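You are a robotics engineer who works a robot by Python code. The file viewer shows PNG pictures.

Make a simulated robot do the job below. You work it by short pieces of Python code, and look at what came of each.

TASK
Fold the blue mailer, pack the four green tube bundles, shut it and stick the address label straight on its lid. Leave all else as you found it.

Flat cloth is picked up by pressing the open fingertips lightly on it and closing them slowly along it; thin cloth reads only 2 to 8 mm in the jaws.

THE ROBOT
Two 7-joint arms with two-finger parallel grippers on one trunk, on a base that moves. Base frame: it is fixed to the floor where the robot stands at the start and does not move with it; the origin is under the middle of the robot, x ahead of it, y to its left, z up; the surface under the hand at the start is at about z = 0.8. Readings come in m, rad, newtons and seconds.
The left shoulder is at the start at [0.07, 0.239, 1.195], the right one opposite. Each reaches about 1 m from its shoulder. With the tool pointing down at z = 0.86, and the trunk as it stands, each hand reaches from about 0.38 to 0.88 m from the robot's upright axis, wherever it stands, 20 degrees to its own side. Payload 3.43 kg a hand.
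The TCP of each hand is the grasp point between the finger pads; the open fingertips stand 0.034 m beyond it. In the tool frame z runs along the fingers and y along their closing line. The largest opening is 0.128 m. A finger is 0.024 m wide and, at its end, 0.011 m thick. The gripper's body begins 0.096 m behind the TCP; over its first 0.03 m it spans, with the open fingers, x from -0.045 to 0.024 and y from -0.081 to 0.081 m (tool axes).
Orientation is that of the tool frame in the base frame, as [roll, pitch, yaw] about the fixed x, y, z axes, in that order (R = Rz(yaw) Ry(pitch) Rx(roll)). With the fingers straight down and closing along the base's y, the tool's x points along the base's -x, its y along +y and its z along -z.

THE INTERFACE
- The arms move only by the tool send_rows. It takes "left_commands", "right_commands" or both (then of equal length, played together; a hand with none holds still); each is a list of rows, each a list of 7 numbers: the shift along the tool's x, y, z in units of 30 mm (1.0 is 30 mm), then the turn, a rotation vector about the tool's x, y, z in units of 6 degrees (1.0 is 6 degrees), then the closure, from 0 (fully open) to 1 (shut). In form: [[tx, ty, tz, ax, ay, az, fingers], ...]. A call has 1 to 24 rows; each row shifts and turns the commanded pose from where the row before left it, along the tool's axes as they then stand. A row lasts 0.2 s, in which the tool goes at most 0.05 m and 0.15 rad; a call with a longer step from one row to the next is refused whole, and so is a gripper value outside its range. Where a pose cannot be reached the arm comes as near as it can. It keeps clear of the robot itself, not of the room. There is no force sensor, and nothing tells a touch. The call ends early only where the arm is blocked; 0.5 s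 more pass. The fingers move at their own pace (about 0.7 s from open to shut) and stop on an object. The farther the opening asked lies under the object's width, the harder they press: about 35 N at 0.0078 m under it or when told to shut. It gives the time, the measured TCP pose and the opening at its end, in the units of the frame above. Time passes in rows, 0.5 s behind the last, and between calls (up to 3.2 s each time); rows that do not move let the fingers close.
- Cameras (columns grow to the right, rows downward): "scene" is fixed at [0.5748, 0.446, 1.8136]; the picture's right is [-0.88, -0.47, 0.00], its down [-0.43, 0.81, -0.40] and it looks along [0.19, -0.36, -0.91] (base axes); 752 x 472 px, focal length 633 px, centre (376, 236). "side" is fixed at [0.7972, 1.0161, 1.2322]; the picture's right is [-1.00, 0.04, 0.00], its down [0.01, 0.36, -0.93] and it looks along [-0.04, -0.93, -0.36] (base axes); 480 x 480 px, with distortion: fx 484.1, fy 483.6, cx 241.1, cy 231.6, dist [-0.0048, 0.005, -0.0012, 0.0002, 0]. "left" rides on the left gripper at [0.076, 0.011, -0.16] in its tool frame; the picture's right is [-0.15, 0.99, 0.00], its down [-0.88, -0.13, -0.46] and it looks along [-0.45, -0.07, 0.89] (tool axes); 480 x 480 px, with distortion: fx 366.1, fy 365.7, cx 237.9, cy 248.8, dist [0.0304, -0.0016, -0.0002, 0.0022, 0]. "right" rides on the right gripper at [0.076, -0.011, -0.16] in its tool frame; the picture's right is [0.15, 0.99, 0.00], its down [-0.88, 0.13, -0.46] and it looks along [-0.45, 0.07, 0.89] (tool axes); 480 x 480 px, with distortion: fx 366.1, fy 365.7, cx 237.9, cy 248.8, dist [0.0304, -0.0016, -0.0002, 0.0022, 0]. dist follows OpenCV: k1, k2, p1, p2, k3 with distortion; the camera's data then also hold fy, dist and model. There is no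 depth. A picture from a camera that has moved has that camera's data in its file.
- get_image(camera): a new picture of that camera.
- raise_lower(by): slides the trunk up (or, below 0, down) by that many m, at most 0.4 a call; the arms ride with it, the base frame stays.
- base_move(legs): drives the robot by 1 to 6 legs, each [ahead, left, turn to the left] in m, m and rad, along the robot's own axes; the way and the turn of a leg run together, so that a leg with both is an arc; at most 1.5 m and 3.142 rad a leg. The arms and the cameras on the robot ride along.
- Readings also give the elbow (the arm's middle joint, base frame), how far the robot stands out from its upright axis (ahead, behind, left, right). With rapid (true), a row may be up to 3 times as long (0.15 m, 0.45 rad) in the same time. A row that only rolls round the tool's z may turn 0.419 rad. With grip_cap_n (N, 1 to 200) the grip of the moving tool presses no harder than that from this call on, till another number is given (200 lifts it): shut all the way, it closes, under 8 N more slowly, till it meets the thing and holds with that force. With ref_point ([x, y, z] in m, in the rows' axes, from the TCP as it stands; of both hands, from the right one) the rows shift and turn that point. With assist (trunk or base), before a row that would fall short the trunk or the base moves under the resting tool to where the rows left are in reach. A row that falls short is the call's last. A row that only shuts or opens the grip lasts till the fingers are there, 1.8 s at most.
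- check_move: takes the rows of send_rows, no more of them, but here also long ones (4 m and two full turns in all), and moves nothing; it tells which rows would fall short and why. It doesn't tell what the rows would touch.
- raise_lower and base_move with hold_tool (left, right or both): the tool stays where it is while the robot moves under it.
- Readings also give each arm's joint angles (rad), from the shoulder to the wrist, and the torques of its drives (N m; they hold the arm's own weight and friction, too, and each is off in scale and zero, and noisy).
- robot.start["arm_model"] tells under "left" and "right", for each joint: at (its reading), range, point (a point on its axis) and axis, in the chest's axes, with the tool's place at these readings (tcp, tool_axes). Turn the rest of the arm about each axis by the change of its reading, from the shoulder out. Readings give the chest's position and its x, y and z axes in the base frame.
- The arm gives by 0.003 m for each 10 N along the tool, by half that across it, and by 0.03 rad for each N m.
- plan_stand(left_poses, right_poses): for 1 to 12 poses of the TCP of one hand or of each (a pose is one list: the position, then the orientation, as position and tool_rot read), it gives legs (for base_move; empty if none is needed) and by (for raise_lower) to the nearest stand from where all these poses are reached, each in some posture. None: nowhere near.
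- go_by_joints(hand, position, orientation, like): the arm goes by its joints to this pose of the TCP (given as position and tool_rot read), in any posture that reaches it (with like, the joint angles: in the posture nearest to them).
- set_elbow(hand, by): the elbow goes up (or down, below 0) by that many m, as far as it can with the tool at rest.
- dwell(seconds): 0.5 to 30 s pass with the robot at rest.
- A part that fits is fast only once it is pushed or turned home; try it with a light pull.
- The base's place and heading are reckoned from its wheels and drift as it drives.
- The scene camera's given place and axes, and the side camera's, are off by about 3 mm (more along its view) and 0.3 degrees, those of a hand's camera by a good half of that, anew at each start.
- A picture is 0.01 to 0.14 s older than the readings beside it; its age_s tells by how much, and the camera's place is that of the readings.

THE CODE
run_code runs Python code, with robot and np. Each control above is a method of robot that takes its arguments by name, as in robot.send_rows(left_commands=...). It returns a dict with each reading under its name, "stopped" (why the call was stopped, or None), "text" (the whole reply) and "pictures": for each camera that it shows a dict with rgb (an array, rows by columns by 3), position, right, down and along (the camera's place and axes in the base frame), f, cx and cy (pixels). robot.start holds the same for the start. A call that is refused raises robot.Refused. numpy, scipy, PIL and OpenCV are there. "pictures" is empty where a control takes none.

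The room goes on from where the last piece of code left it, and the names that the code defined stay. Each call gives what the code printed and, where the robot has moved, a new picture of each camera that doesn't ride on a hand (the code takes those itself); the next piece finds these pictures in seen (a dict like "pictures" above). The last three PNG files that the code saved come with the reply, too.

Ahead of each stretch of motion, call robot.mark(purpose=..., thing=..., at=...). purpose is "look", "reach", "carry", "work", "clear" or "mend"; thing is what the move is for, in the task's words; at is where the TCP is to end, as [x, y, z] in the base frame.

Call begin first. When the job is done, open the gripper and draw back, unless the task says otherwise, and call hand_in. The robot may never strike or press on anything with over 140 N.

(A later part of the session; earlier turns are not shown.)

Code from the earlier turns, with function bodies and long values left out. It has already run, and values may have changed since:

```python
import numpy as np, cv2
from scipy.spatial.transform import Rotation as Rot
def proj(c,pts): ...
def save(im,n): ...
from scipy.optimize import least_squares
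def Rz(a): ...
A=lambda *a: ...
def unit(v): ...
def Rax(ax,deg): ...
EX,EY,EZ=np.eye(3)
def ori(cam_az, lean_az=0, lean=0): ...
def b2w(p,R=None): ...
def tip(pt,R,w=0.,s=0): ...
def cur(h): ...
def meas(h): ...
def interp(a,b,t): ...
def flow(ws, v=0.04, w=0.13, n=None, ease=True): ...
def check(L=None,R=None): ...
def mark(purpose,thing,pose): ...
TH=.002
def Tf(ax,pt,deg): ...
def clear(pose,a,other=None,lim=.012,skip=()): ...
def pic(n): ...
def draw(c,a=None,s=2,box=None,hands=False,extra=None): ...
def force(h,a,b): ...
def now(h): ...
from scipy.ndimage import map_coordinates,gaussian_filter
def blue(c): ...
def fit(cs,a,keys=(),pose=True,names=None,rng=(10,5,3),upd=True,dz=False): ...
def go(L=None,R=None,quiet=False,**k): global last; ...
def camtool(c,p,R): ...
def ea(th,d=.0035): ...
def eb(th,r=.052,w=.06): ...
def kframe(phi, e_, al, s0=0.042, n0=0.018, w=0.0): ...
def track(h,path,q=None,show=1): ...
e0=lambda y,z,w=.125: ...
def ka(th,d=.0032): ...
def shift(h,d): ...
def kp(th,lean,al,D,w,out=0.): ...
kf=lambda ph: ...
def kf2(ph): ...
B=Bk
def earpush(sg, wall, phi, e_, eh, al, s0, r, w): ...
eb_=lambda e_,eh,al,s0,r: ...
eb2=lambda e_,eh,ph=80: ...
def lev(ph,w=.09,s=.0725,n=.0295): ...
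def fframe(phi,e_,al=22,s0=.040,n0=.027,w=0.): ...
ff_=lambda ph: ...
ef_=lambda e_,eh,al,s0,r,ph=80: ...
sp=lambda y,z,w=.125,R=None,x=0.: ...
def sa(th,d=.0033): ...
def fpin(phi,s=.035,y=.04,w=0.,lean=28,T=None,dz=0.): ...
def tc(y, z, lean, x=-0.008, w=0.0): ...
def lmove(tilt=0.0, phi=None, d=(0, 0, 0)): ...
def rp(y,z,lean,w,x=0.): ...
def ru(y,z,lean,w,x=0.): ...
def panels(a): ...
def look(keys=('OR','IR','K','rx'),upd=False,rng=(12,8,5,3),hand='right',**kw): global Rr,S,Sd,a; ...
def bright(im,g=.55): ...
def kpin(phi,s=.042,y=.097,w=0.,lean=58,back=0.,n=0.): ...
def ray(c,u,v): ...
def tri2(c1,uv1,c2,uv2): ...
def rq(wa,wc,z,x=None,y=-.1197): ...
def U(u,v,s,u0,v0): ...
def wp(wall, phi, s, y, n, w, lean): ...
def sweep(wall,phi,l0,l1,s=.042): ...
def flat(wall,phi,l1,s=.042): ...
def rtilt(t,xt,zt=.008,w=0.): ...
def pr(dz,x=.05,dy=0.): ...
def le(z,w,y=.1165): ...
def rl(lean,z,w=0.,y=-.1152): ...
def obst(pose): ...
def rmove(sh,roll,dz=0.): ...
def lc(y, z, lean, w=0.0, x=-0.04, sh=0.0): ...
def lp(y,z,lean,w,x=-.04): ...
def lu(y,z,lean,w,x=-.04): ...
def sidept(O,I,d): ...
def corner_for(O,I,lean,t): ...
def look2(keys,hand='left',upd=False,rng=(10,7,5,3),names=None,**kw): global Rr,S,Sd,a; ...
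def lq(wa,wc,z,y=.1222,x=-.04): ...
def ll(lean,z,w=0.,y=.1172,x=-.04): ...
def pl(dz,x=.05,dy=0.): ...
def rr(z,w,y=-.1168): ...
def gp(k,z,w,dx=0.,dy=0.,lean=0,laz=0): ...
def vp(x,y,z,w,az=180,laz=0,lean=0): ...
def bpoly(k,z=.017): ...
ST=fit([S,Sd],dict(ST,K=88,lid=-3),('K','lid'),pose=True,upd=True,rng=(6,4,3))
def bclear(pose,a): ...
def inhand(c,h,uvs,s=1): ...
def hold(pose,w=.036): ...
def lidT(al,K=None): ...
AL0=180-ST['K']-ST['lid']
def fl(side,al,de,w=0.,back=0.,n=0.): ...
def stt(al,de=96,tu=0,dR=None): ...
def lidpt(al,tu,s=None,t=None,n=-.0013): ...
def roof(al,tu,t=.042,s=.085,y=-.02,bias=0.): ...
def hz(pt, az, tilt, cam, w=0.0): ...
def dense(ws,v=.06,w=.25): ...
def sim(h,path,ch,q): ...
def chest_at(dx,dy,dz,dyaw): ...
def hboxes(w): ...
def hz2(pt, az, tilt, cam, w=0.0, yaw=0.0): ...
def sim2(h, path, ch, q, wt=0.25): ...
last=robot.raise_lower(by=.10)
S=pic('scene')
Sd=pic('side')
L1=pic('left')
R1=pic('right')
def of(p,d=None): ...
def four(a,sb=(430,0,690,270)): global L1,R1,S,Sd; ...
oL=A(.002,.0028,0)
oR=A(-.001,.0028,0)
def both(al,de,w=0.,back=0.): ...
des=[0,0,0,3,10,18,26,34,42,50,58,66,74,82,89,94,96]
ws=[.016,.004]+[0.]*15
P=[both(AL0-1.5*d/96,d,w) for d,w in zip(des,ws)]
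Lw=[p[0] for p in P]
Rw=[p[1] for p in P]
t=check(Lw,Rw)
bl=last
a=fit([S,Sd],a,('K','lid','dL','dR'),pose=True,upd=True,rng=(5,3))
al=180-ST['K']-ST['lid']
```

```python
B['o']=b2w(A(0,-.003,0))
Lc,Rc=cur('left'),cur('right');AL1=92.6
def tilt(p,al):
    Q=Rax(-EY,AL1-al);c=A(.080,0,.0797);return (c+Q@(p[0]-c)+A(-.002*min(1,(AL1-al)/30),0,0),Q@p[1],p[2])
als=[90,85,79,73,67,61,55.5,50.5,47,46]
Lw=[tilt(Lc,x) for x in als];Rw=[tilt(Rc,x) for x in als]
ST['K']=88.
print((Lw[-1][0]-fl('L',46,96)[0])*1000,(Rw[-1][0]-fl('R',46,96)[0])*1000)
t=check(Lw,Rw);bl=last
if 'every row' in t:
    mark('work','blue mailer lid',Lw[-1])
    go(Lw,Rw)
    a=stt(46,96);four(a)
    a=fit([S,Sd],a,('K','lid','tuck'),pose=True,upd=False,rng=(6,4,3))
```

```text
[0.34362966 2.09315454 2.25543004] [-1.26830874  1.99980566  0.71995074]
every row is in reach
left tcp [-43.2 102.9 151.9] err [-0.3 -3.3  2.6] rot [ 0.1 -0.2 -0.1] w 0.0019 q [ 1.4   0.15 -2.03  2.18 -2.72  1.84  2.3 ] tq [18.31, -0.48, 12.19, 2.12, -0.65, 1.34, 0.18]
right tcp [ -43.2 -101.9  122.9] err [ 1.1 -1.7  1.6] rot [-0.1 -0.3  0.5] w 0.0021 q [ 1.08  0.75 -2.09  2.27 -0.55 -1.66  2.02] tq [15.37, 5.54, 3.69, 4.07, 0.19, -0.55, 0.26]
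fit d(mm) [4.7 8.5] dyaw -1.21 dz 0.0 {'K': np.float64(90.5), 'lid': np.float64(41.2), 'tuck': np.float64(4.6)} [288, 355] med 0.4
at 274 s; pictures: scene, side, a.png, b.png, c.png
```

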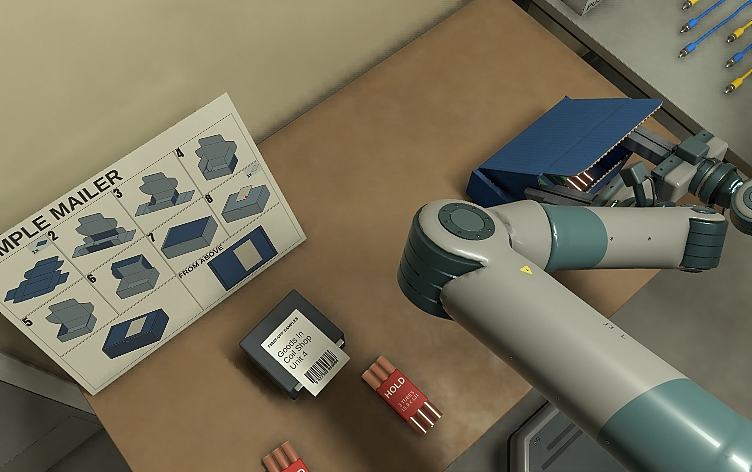

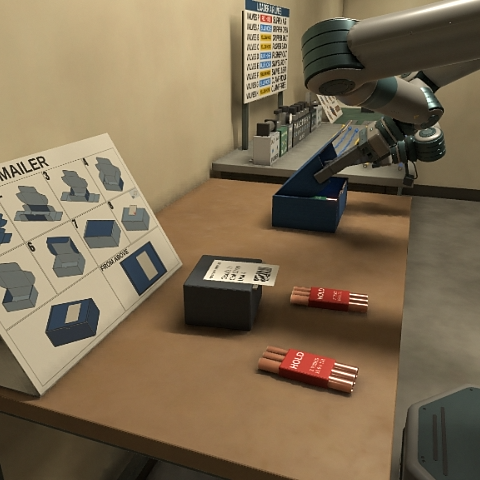

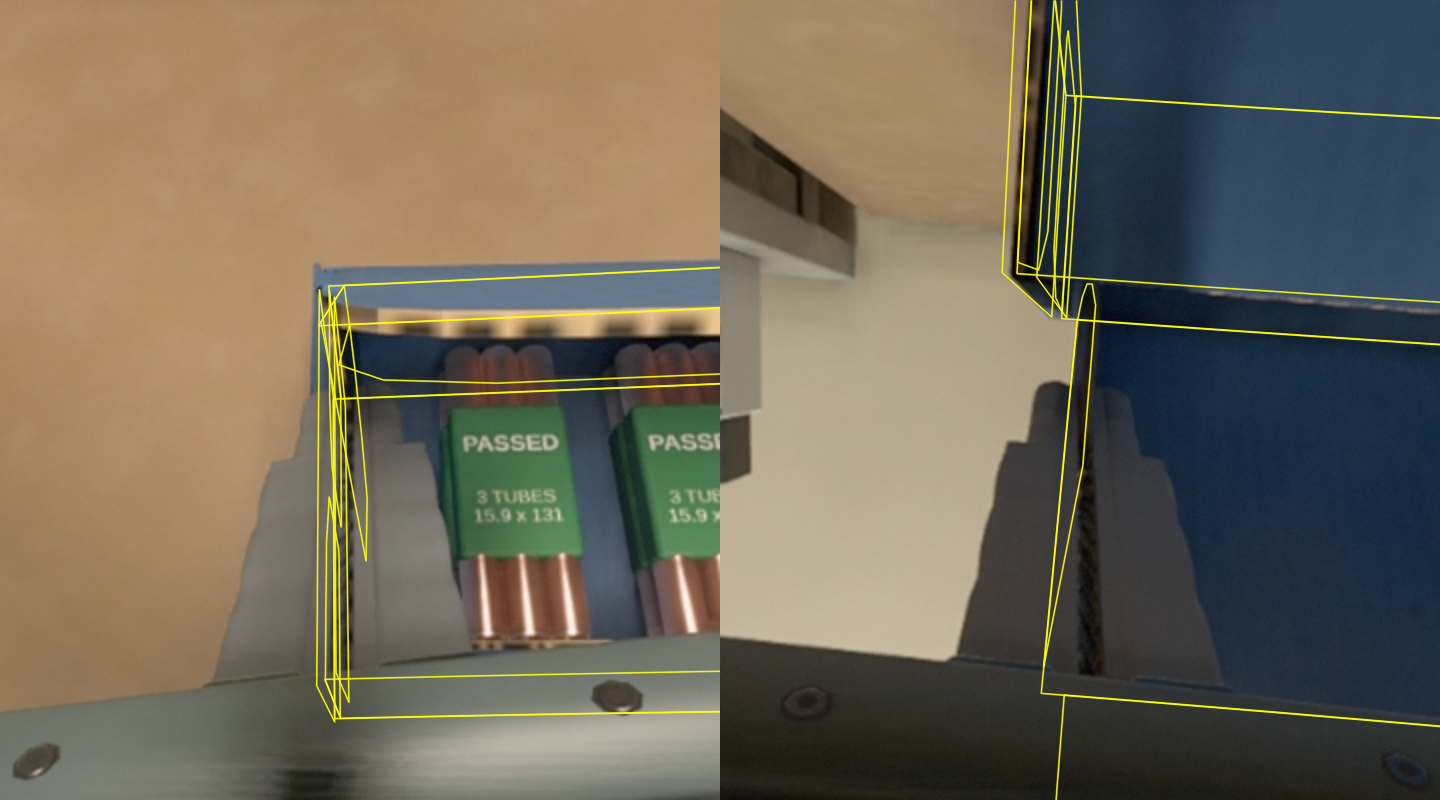

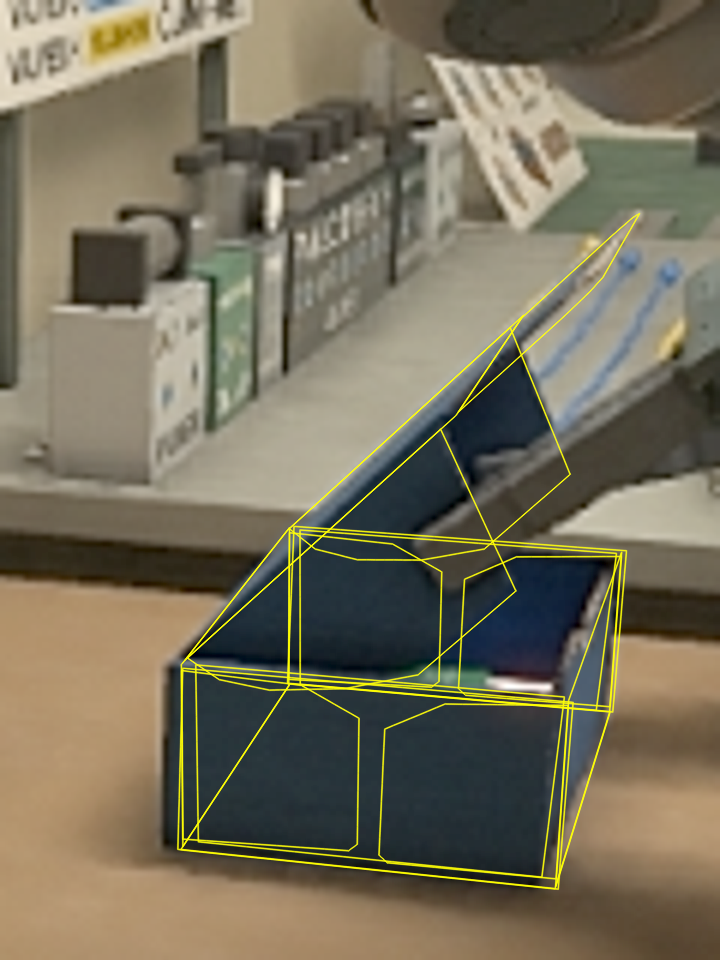

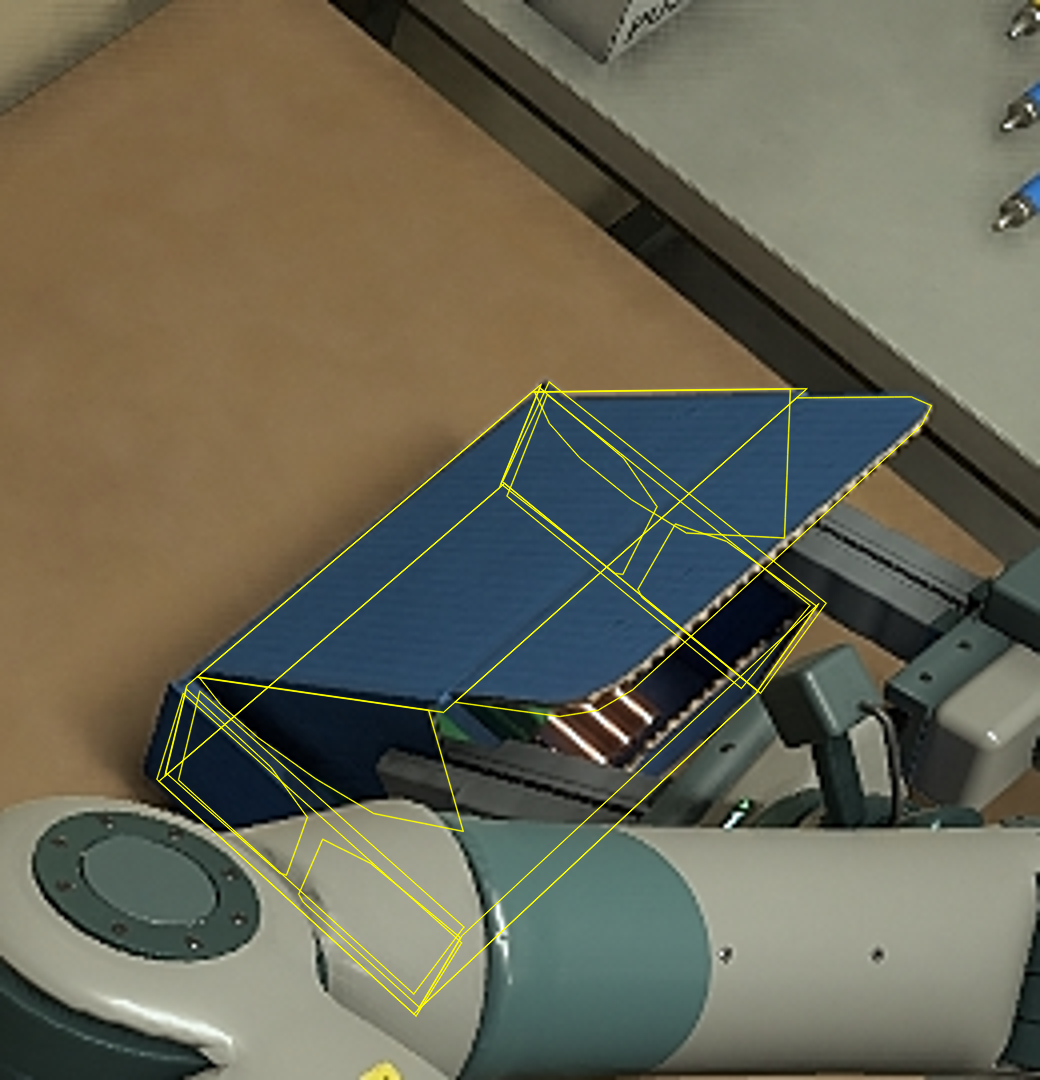

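```python
a3=fit([S,Sd,L1],a,('K','lid','tuck','z','ry','rx'),pose=True,upd=False,rng=(8,5,3))
a3=fit([S,Sd],a,('K','lid','tuck','z','ry'),pose=True,upd=True,rng=(8,5,3))
four(a3)
for h,s_ in(('left','L'),('right','R')):
    ST['K']=a3['K'];p=fl(s_,180-a3['K']-a3['lid'],96);print(((meas(h)[0]-p[0])*1000).round(1),np.degrees(Rot.from_matrix(meas(h)[1]@p[1].T).as_rotvec()).round(1))
```

```text
fit d(mm) [5.7 8.3] dyaw -0.89 dz -0.0 {'K': np.float64(88.8), 'lid': np.float64(42.8), 'tuck': np.float64(-7.2), 'z': np.float64(9.4), 'ry': np.float64(-3.8), 'rx': np.float64(-1.4)} [282, 378, 193] med 0.4
fit d(mm) [4.4 8.9] dyaw -1.2 dz 0.0 {'K': np.float64(90.7), 'lid': np.float64(41.3), 'tuck': np.float64(5.3), 'z': np.float64(-0.2), 'ry': np.float64(0.5)} [287, 360] med 0.4
[ -5.  -11.2   0.5] [-0.1 -1.8  1.3]
[ 0.  -9.6 -2. ] [-0.3 -2.   1.9]
at 274 s; pictures: a.png, b.png, c.png
```

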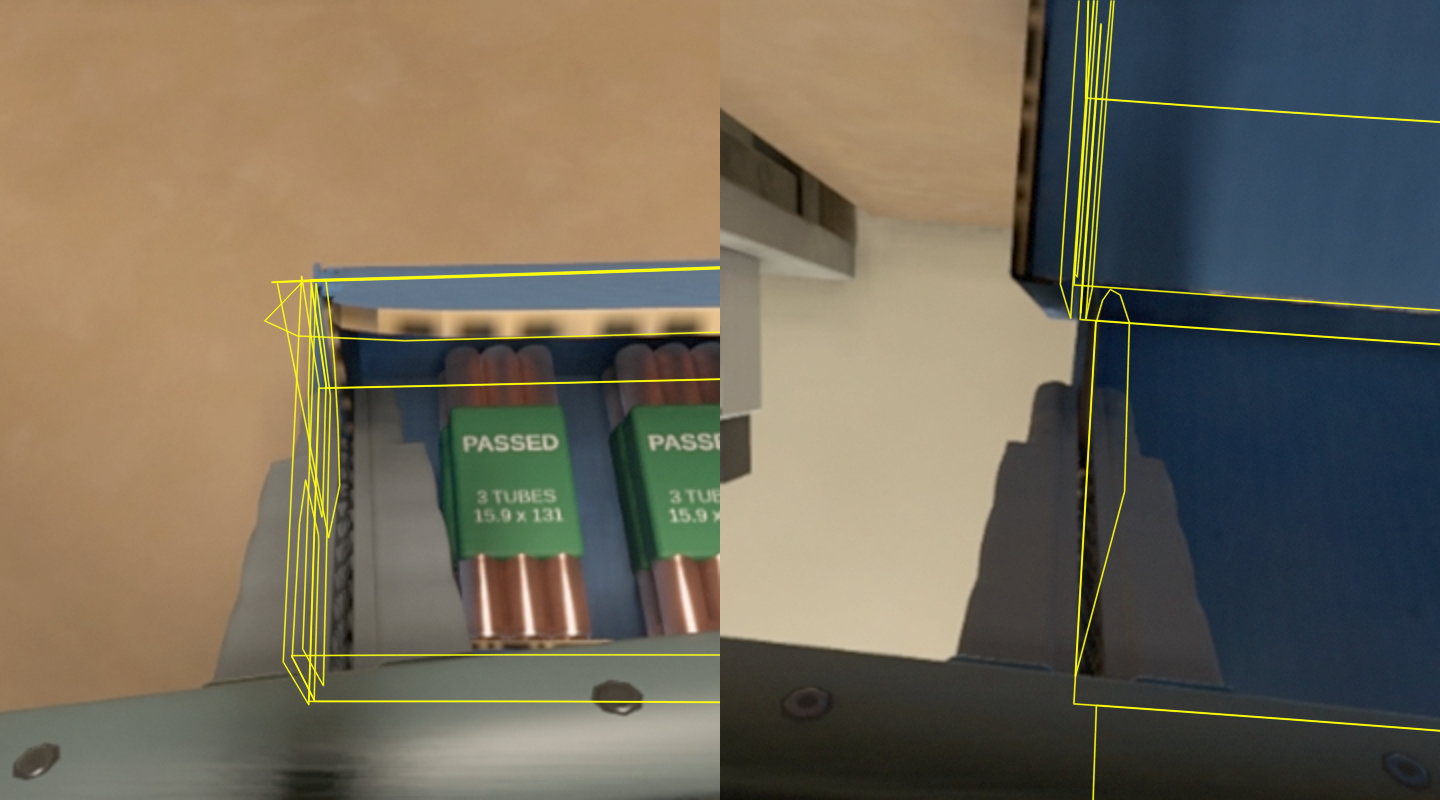

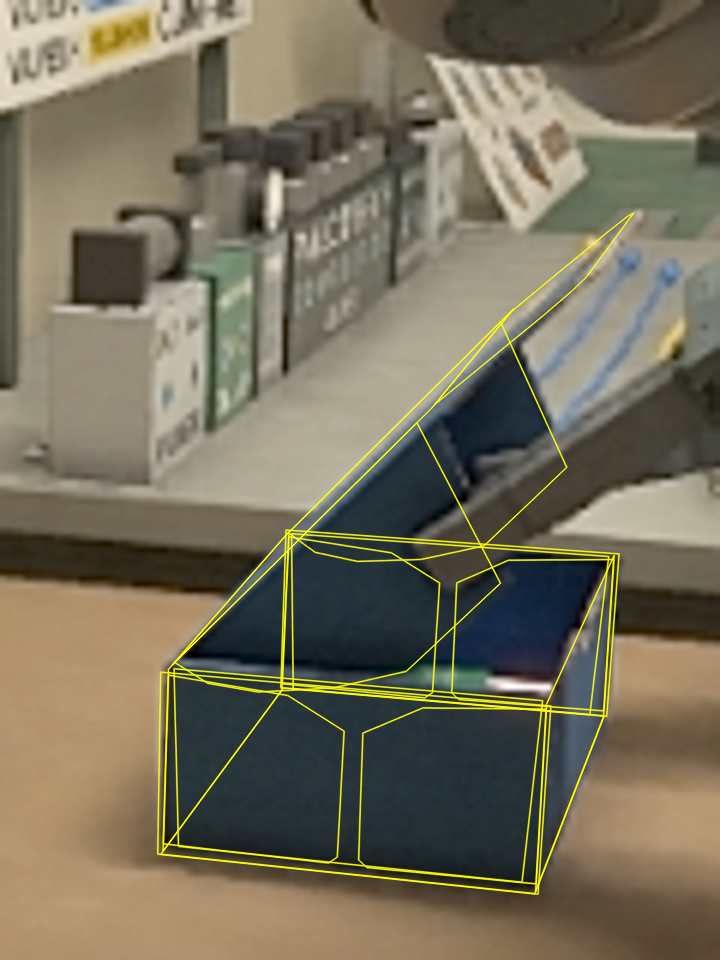

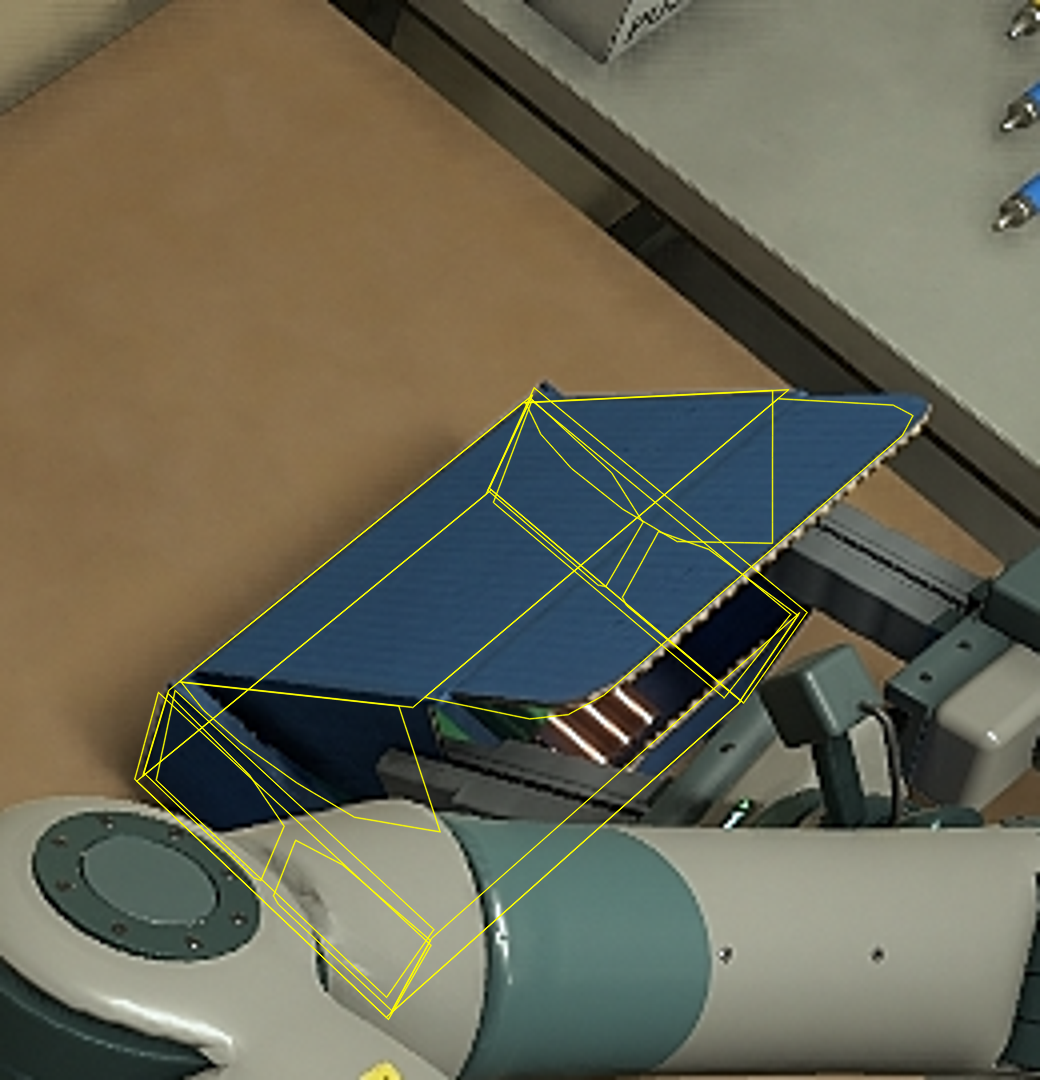

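```python
def solids(a):
    P=panels({k:v for k,v in a.items() if k not in('rx','ry','z')});o=[]
    for n in('base','F','K','lid','tuck','dL','dR'):
        q=P[n];nr=unit(np.cross(q[1]-q[0],q[-1]-q[0]));o.append((q-nr*.0012,q+nr*.0012))
    for s in(1,-1):
        q=np.array([[-.078,0,0],[.078,0,0],[.078,0,.0815],[-.078,0,.0815]]);o.append((q+A(0,s*.1108,0),q+A(0,s*.1198,0)))
    T=Tf(-EX,(0,0),a.get('rx',0.))@Tf(EY,(-.0767,0),-a.get('ry',0.))
    return [tuple(q@T[:3,:3].T+T[:3,3]+A(0,0,a.get('z',0.)*.001) for q in s) for s in o]
def edges(a,m=14):
    o=[];t=(np.arange(m)+.5)[:,None]/m
    for s in solids(a):
        for q in s:
            for i in range(len(q)): o.append(np.hstack([q[i-1]+(q[i]-q[i-1])*t,np.tile(q[i]-q[i-1],(m,1))]))
    return np.concatenate(o)
def fit2(cs,a,keys=(),pose=True,rng=(6,4,3),upd=True):
    a=dict(a);x=np.r_[0,0,0,[a.get(k,0.) for k in keys]];bs=[blue(c) for c in cs]
    E0=edges(a);keep=np.linalg.norm(E0[:,3:],axis=1)>0
    def W(x,P): return P@Rz(B['yaw']+x[2]*pose*.01).T+b2w(np.r_[x[:2]*pose*.001,0])
    def aa(x): d=dict(a);d.update(zip(keys,x[3:]));return d
    for rg in rng:
        E=edges(aa(x));Pw=W(x,E[:,:3]);Qw=W(x,E[:,:3]+E[:,3:]*.01);M=[]
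        for c,b in zip(cs,bs):
            h,w=b.shape;m=np.zeros((h*6,w*6),np.uint8)
            for s in solids(aa(x)):
                cv2.fillConvexPoly(m,cv2.convexHull(np.round((proj(c,W(x,np.vstack(s)))+.5)*6-.5).astype(np.int32)),1)
            uv=proj(c,Pw);tg=proj(c,Qw)-uv;ln=np.linalg.norm(tg,axis=1);tg/=ln[:,None]+1e-9;n=np.stack([-tg[:,1],tg[:,0]],1)
            def ins(p): return map_coordinates(m,[(p[:,1]+.5)*6-.5,(p[:,0]+.5)*6-.5],order=0,cval=1)
            i1,i2=ins(uv+n*.35),ins(uv-n*.35);n=n*np.where(i1>i2,-1,1)[:,None]
            ok=(i1!=i2)&(ins(uv+n*3)==0)&(ins(uv-n*1.5)==1)&(np.random.rand(len(uv))<ln*100/25)
            ss=np.arange(-rg-1.5,rg+1.51,.25);I=[];T=[]
            for i in np.where(ok)[0]:
                Sx=uv[i]+ss[:,None]*n[i];r_=map_coordinates(b,[Sx[:,1],Sx[:,0]],order=1,cval=np.nan)
                if np.isnan(r_).any() or r_[:4].min()<.1 or r_[-4:].max()>.02: continue
                mm=(r_[:4].mean()+r_[-4:].mean())/2;j=np.where(r_<mm)[0][0]
                if j==0: continue
                I.append(i);T.append(uv[i]+n[i]*(ss[j-1]+.25*(r_[j-1]-mm)/(r_[j-1]-r_[j])))
            M.append((np.array(I,int),np.array(T).reshape(-1,2),n[I]))
        x00=x.copy()
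        def f(x):
            Pw=W(x,edges(aa(x))[:,:3]);return np.concatenate([((proj(c,Pw[I])-T)*n).sum(1) for c,(I,T,n) in zip(cs,M) if len(I)]+[(x-x00)*.05])
        s=least_squares(f,x,loss='cauchy',f_scale=.5);x=s.x
    a=aa(x);print('fit2 d(mm)',x[:2].round(1),'dyaw',round(np.degrees(x[2]*.01),2),{k:round(float(a[k]),1) for k in keys},[len(m[0]) for m in M],'med',np.median(np.abs(s.fun)).round(2))
    if upd and pose: B['o']=b2w(np.r_[x[:2]*.001,0]);B['yaw']+=x[2]*.01
    return a
def draw2(c,a,s,box,g=.7,extra=[]):
    return bright(draw(c,None,s,box,extra=[q for so in solids(a) for q in so[:1]]+[so[1] for so in solids(a)[-2:]]+extra),g)
B['o']=b2w(A(-.002,-.0085,0))
a=fit2([S,Sd],dict(stt(46.5,96),K=89,lid=44.5,tuck=0,F=90.5),('K','lid','tuck','z','ry','F'),upd=True)
save(draw2(S,a,5,(450,80,680,260)),'c.png');save(draw2(Sd,a,8,(260,110,365,245)),'b.png')
for h,s_ in(('left','L'),('right','R')):
    ST['K']=a['K'];p=fl(s_,180-a['K']-a['lid'],96);print(((meas(h)[0]-p[0])*1000).round(1),np.degrees(Rot.from_matrix(meas(h)[1]@p[1].T).as_rotvec()).round(1))
```

```text
fit2 d(mm) [ 2.4 -0.2] dyaw 0.16 {'K': 92.7, 'lid': 42.8, 'tuck': -4.3, 'z': 2.4, 'ry': -1.6, 'F': 98.4} [97, 102] med 0.43
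[ 1.8 -2.4  8.1] [-0.1  1.7  1.1]
[ 4.6 -0.8  5.5] [-0.3  1.5  1.7]
at 274 s; pictures: c.png, b.png
```

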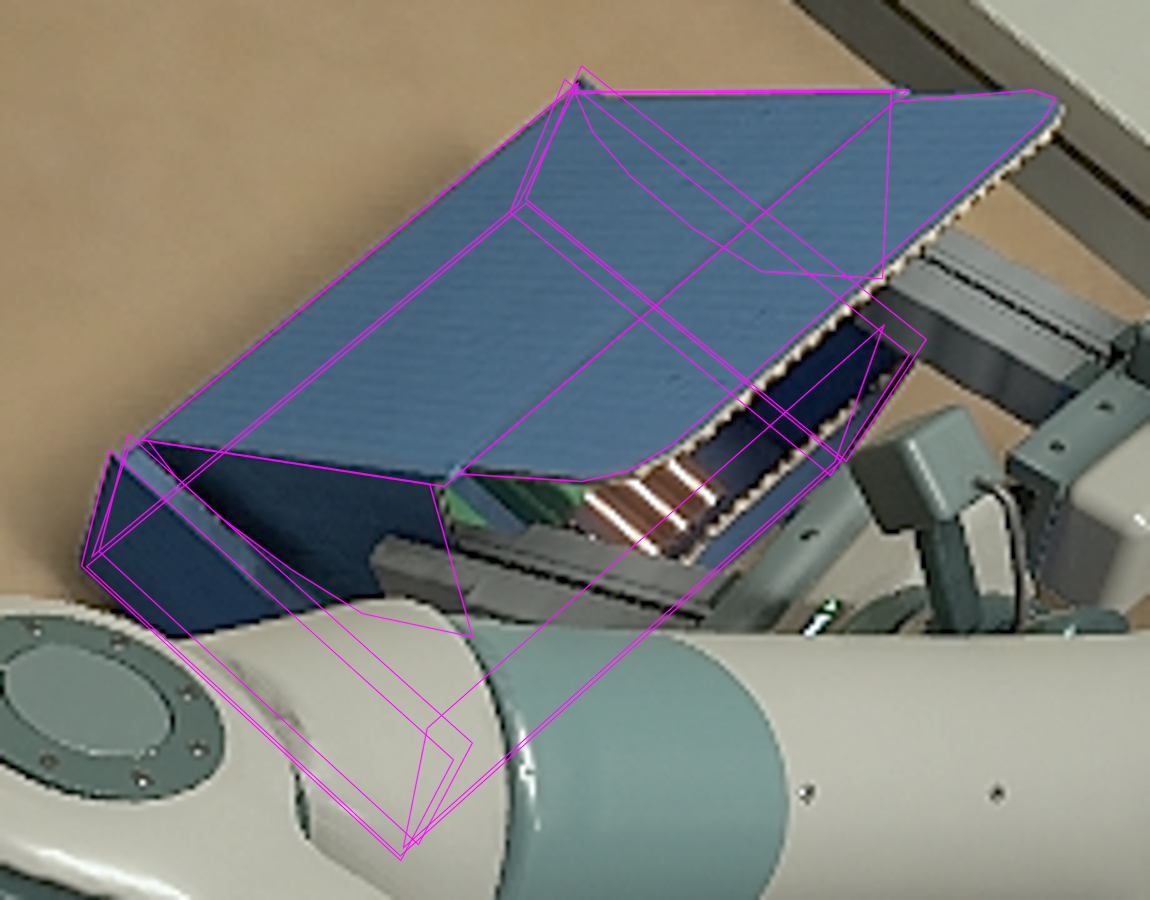

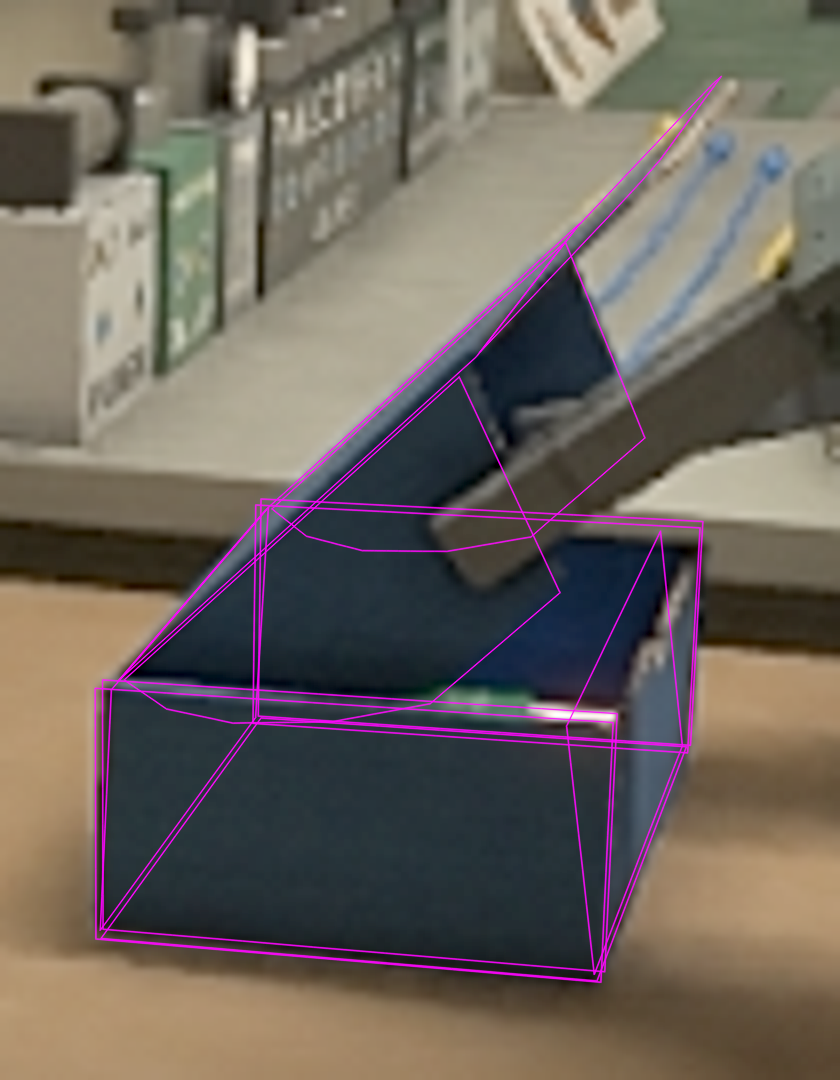

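```python
def pfit(obs,a,keys,upd=True):
    # obs: (cam,u,v,fn) with fn(a)->box point
    a=dict(a)
    def f(x):
        d=dict(a);d.update(zip(keys,x[3:]));T=Tf(-EX,(0,0),d.get('rx',0.))@Tf(EY,(-.0767,0),-d.get('ry',0.));o=[]
        for c,u,v,fn in obs:
            p=fn(d) if callable(fn) else A(*fn);p=T[:3,:3]@p+T[:3,3]
            o+=list(proj(c,(Rz(B['yaw']+x[2]*.01)@p+b2w(np.r_[x[:2]*.001,0]))[None])[0]-[u,v])
        return np.array(o)
    s=least_squares(f,np.r_[0,0,0,[a.get(k,0.) for k in keys]],loss='soft_l1');x=s.x;a.update(zip(keys,x[3:]))
    print('pfit',x[:2].round(1),round(np.degrees(x[2]*.01),2),{k:round(float(a[k]),1) for k in keys},s.fun.round(1))
    if upd: B['o']=b2w(np.r_[x[:2]*.001,0]);B['yaw']+=x[2]*.01
    return a
def LP(x,y,n=-.0013):
    def g(d):
        T=Tf(-EY,(.0767,0),d['K'])@Tf(-EY,(.1555,0),d['lid'])
        if x>.305:T=T@Tf(-EY,(.305,0),d.get('tuck',0))
        return (T@A(x,y,TH/2+n,1))[:3]
    return g
def ob(c,s,u0,v0,L): return [(c,u0+U/s-.5,v0+V/s-.5,p) for U,V,p in L]
obs=ob(S,5,450,80,[(112,452,(.078,.1198,.0815)),(82,568,(.078,.1198,0)),(578,77,(.078,-.1198,.0815)),(440,486,LP(.305,.1085)),(452,471,LP(.305,.102)),(916,352,(-.078,-.1198,.0815))])
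obs+=ob(Sd,8,260,110,[(104,684,(.078,.1198,.0815)),(99,937,(.078,.1198,0)),(606,980,(-.078,.1198,0)),(617,722,(-.078,.1198,.0815)),(698,541,(-.078,-.1198,.0815)),(690,748,(-.078,-.1198,0)),(468,368,LP(.297,.1085))])
a=pfit(obs,dict(a,z=0.,ry=0.,F=90.5,tuck=0.,K=90.5,lid=43.),('ry','K','lid'))
ST.update(K=a['K'],lid=a['lid'],dL=96,dR=96,tuck=0)
save(draw2(S,a,5,(450,80,680,260)),'c.png');save(draw2(Sd,a,8,(260,110,365,245)),'b.png')
for h,s_ in(('left','L'),('right','R')):
    p=fl(s_,180-a['K']-a['lid'],96);print(((meas(h)[0]-p[0])*1000).round(1),np.degrees(Rot.from_matrix(meas(h)[1]@p[1].T).as_rotvec()).round(1))
```

```text
pfit [-0.1  2.1] 0.23 {'ry': -0.3, 'K': 91.9, 'lid': 41.5} [-0.4  1.  -0.7  0.3  0.5 -1.4  0.1 -0.2  0.6  0.3  1.5 -0.7 -0.4  0.5
 -0.4  0.2 -0.6  1.5  0.4  1.3  1.  -1.4 -0.2  0.6 -1.7  0. ]
[-1.1 -4.3  3.6] [-0.1 -0.4  0.9]
[ 1.8 -2.7  1.1] [-0.3 -0.5  1.5]
at 274 s; pictures: c.png, b.png
```

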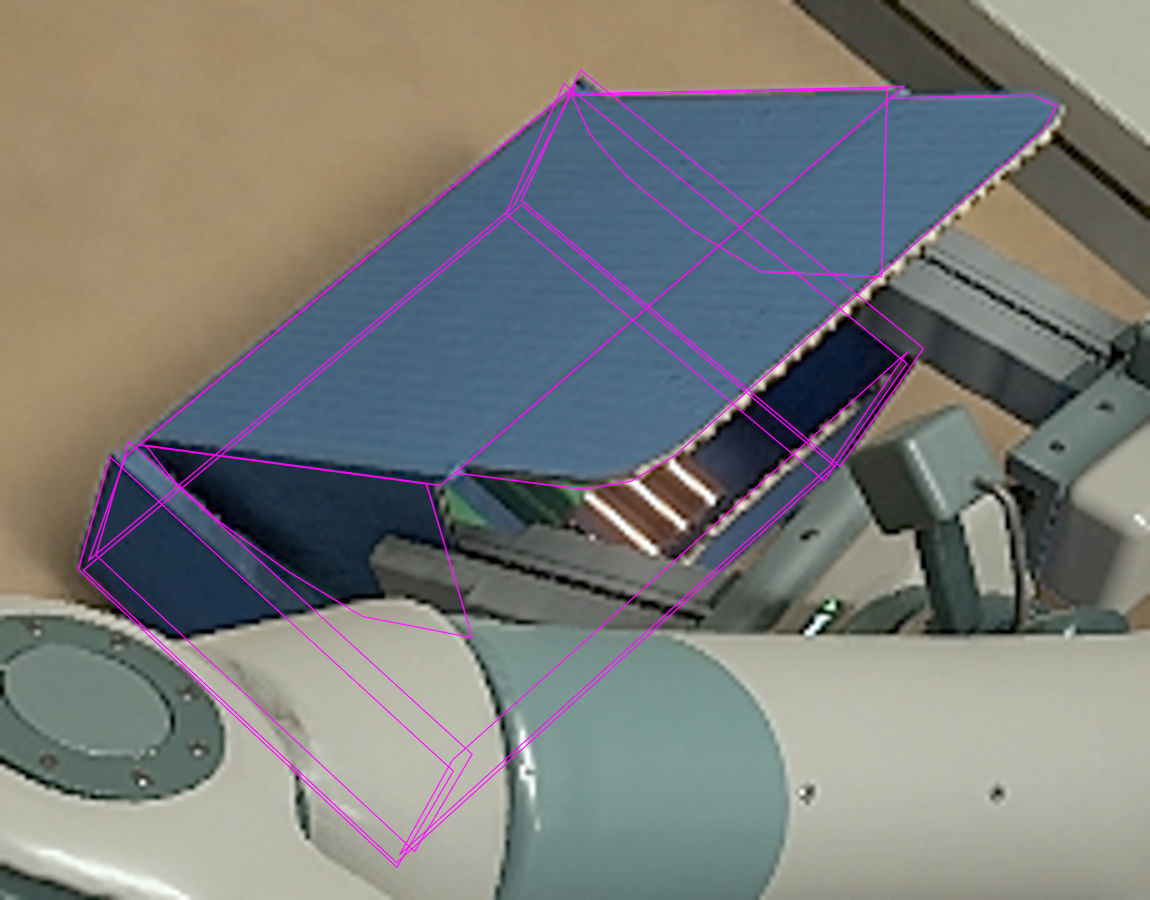

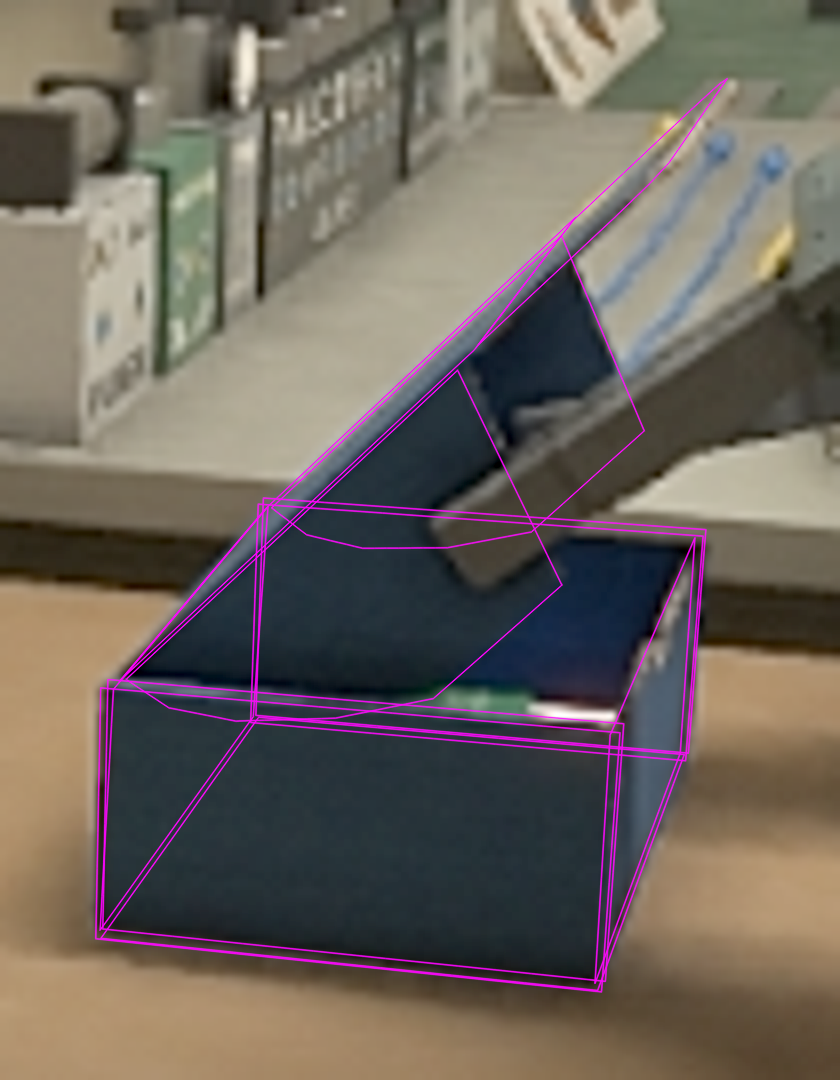

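```python
AL=180-ST['K']-ST['lid']
def untw(h,dd,w=0.,back=0.,d=A(0,0,0)):
    sg=1 if h=='left' else -1;p=REF[h];T=lidT(AL);c=(T@A(.2,sg*.1085,TH/2,1))[:3]+A(0,0,0);Q=Rax(T[:3,0],sg*dd)
    R=Q@p[1];return (c+Q@(p[0]-c)-R[:,2]*back+d,R,w)
REF={h:cur(h) for h in('left','right')}
TT,SR,YT=.040,.100,.02
def roof(al,tu,bias=0.,y=None,t=None,s=None):
    f=lidpt(al,tu,t=t or TT);r=lidpt(al,tu,s=s or SR,n=-.0013+bias);d=r-f;lean=np.degrees(np.arctan2(d[2],d[0]))
    return tip(f+A(0,YT if y is None else y,0),ori(270,180,lean),np.linalg.norm(d),1)
def push(al,tu,lean,w): return tip(lidpt(al,tu,t=TT)+A(0,YT,0),ori(270,180,lean),w,1)
r68=roof(AL,68);print(r68[2],np.degrees(np.arcsin(r68[1][0,2])))
HOV=push(AL,-28,-4,.074)
dz=A(0,0,-.0015)
L1_=untw('left',-5,.022,0,dz);L2_=untw('left',-6,.026,.05,A(0,.004,0))
L3_=(L2_[0]+A(.002,.042,.012),interp(L2_,HOV,.10)[1],.026)
L4_=tip([-.055,.165,.205],interp(L2_,HOV,.42)[1],.04)
L5_=tip([-.028,.11,.25],interp(L2_,HOV,.75)[1],.06)
Lw=[untw('left',-3,0,0,dz),L1_]+flow([L1_,L2_,L3_,L4_,L5_,(HOV[0]+A(0,.025,.008),interp(L2_,HOV,.96)[1],.072),HOV],v=.03,w=.13)
Rw=[untw('right',-2.5,0,0,dz*.6),untw('right',-5,0,0,dz*.6)]
print(len(Lw))
a=stt(AL,89)
for p in Lw: print((p[0]*1000).round(),clear(p,a,Rw[-1],lim=.02))
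for tu in(-9,10,30,50,68): p=push(AL,tu,-4-12*(tu+28)/96,.075);print(tu,clear(p,stt(AL,89,max(tu,0)),Rw[-1],lim=.02))
t=check(Lw,Rw)
t=check(Lw[::2]+[HOV,roof(AL,68),roof(32,110),roof(20,107)],None)
```

```text
0.07583905077596206 -16.58734569301715
19
[-49. 105. 148.] {'dL': ('tip-', np.float64(-4.2)), 'hand': ('body', 82), 'zmin': np.float64(116.8)}
[-49. 107. 148.] {'dL': ('tip-', np.float64(8.2)), 'hand': ('body', 86), 'zmin': np.float64(116.8)}
[-69. 107. 162.] {'dL': ('tip-', np.float64(9.8)), 'hand': ('body', 87), 'zmin': np.float64(130.8)}
[-88. 111. 179.] {'hand': ('body', 95), 'zmin': np.float64(148.2)}
[-87. 138. 188.] {'hand': ('body', 130), 'zmin': np.float64(155.5)}
[-85. 156. 196.] {'hand': ('body', 158), 'zmin': np.float64(161.7)}
[-83. 163. 205.] {'hand': ('body', 174), 'zmin': np.float64(169.0)}
[-80. 168. 214.] {'hand': ('fin+', 184), 'zmin': np.float64(176.7)}
[-76. 171. 224.] {'hand': ('fin+', 187), 'zmin': np.float64(185.1)}
[-71. 172. 234.] {'hand': ('fin+', 190), 'zmin': np.float64(193.9)}
[-66. 168. 246.] {'hand': ('tip+', 187), 'zmin': np.float64(205.2)}
[-58. 158. 260.] {'tuck': ('tip+', np.float64(17.8)), 'hand': ('tip+', 180), 'zmin': np.float64(218.9)}
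[-49. 143. 273.] {'tuck': ('tip+', np.float64(11.6)), 'hand': ('tip+', 171), 'zmin': np.float64(232.1)}
[-39. 126. 281.] {'tuck': ('tip+', np.float64(12.1)), 'hand': ('tip+', 162), 'zmin': np.float64(241.5)}
[-29. 109. 283.] {'tuck': ('tip+', np.float64(11.4)), 'hand': ('tip+', 152), 'zmin': np.float64(244.3)}
[-14.  86. 278.] {'tuck': ('tip+', np.float64(16.0)), 'hand': ('tip+', 141), 'zmin': np.float64(241.7)}
[ -1.  60. 271.] {'tuck': ('tip+', np.float64(19.1)), 'hand': ('tip+', 128), 'zmin': np.float64(235.8)}
[  1.  33. 263.] {'tuck': ('tip+', np.float64(15.4)), 'hand': ('tip+', 110), 'zmin': np.float64(226.3)}
[  1.  20. 259.] {'tuck': ('tip+', np.float64(12.5)), 'hand': ('tip+', 101), 'zmin': np.float64(221.3)}
-9 {'tuck': ('tip+', np.float64(0.4)), 'hand': ('tip+', 91), 'zmin': np.float64(212.5)}
10 {'tuck': ('tip+', np.float64(-2.8)), 'hand': ('tip+', 81), 'zmin': np.float64(200.1)}
30 {'tuck': ('tip+', np.float64(0.3)), 'hand': ('tip+', 74), 'zmin': np.float64(184.2)}
50 {'lid': ('tip-', np.float64(11.0)), 'tuck': ('tip+', np.float64(1.3)), 'hand': ('tip+', 72), 'zmin': np.float64(166.8)}
68 {'lid': ('tip-', np.float64(2.8)), 'tuck': ('tip+', np.float64(1.3)), 'hand': ('tip+', 74), 'zmin': np.float64(151.2)}
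every row is in reach
every row is in reach
at 274 s; pictures: scene, side
```

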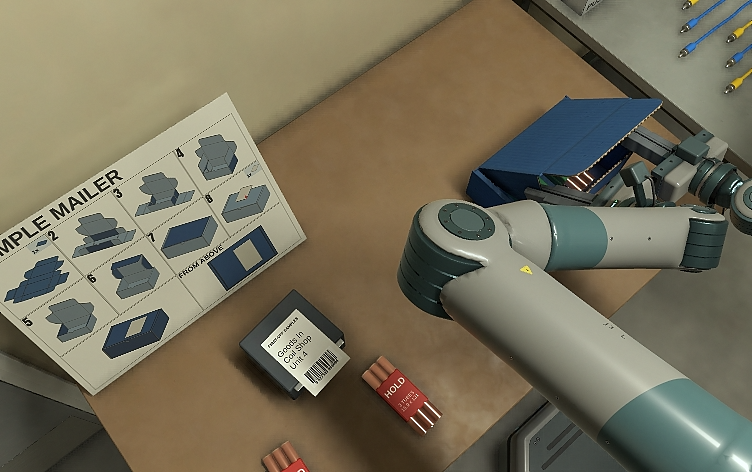

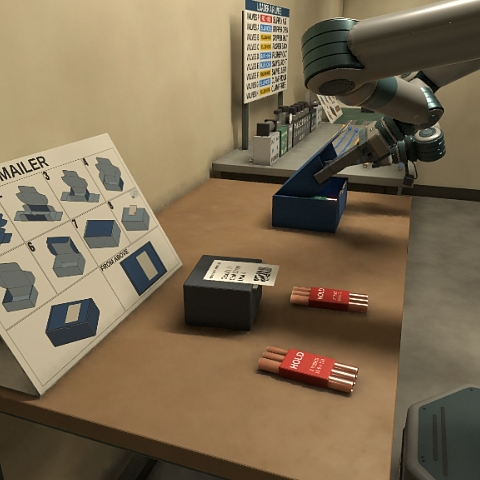

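```python
L5_=tip([-.026,.115,.254],interp(L2_,HOV,.75)[1],.06)
Lw=[untw('left',-3,0,0,dz),L1_]+flow([L1_,L2_,L3_,L4_,L5_,(HOV[0]+A(0,.025,.008),interp(L2_,HOV,.96)[1],.072),HOV],v=.03,w=.13)
mark('reach','blue mailer tuck flap',HOV)
go(Lw,Rw)
def four2(a):
    global S,Sd,L1,R1
    S=pic('scene');Sd=pic('side');L1=pic('left');R1=pic('right')
    save(np.hstack([draw2(c,a,1.6,(0,0,480,480)) for c in(L1,R1)]),'a.png');save(draw2(Sd,a,8,(260,105,365,245)),'b.png');save(draw2(S,a,5,(450,80,680,270)),'c.png')
four2(stt(AL,89))
```

```text
left tcp [ -1.2  15.9 261.9] err [-2.3 -4.1  3.3] rot [-0.1 -0.   0.1] w 0.074 q [ 1.89  0.02 -2.02  1.46 -1.11  1.2  -0.26] tq [19.99, 0.84, 11.55, -6.26, 0.39, 0.11, -0.04]
right tcp [ -47.5 -110.7  121.4] err [-0.1 -2.2  1.1] rot [-0.3 -0.7  0. ] w 0.0021 q [ 1.11  0.78 -2.14  2.27 -0.58 -1.61  1.98] tq [16.26, 4.73, 3.7, 4.9, -0.21, -0.6, 0.16]
at 279 s; pictures: scene, side, a.png, b.png, c.png
```

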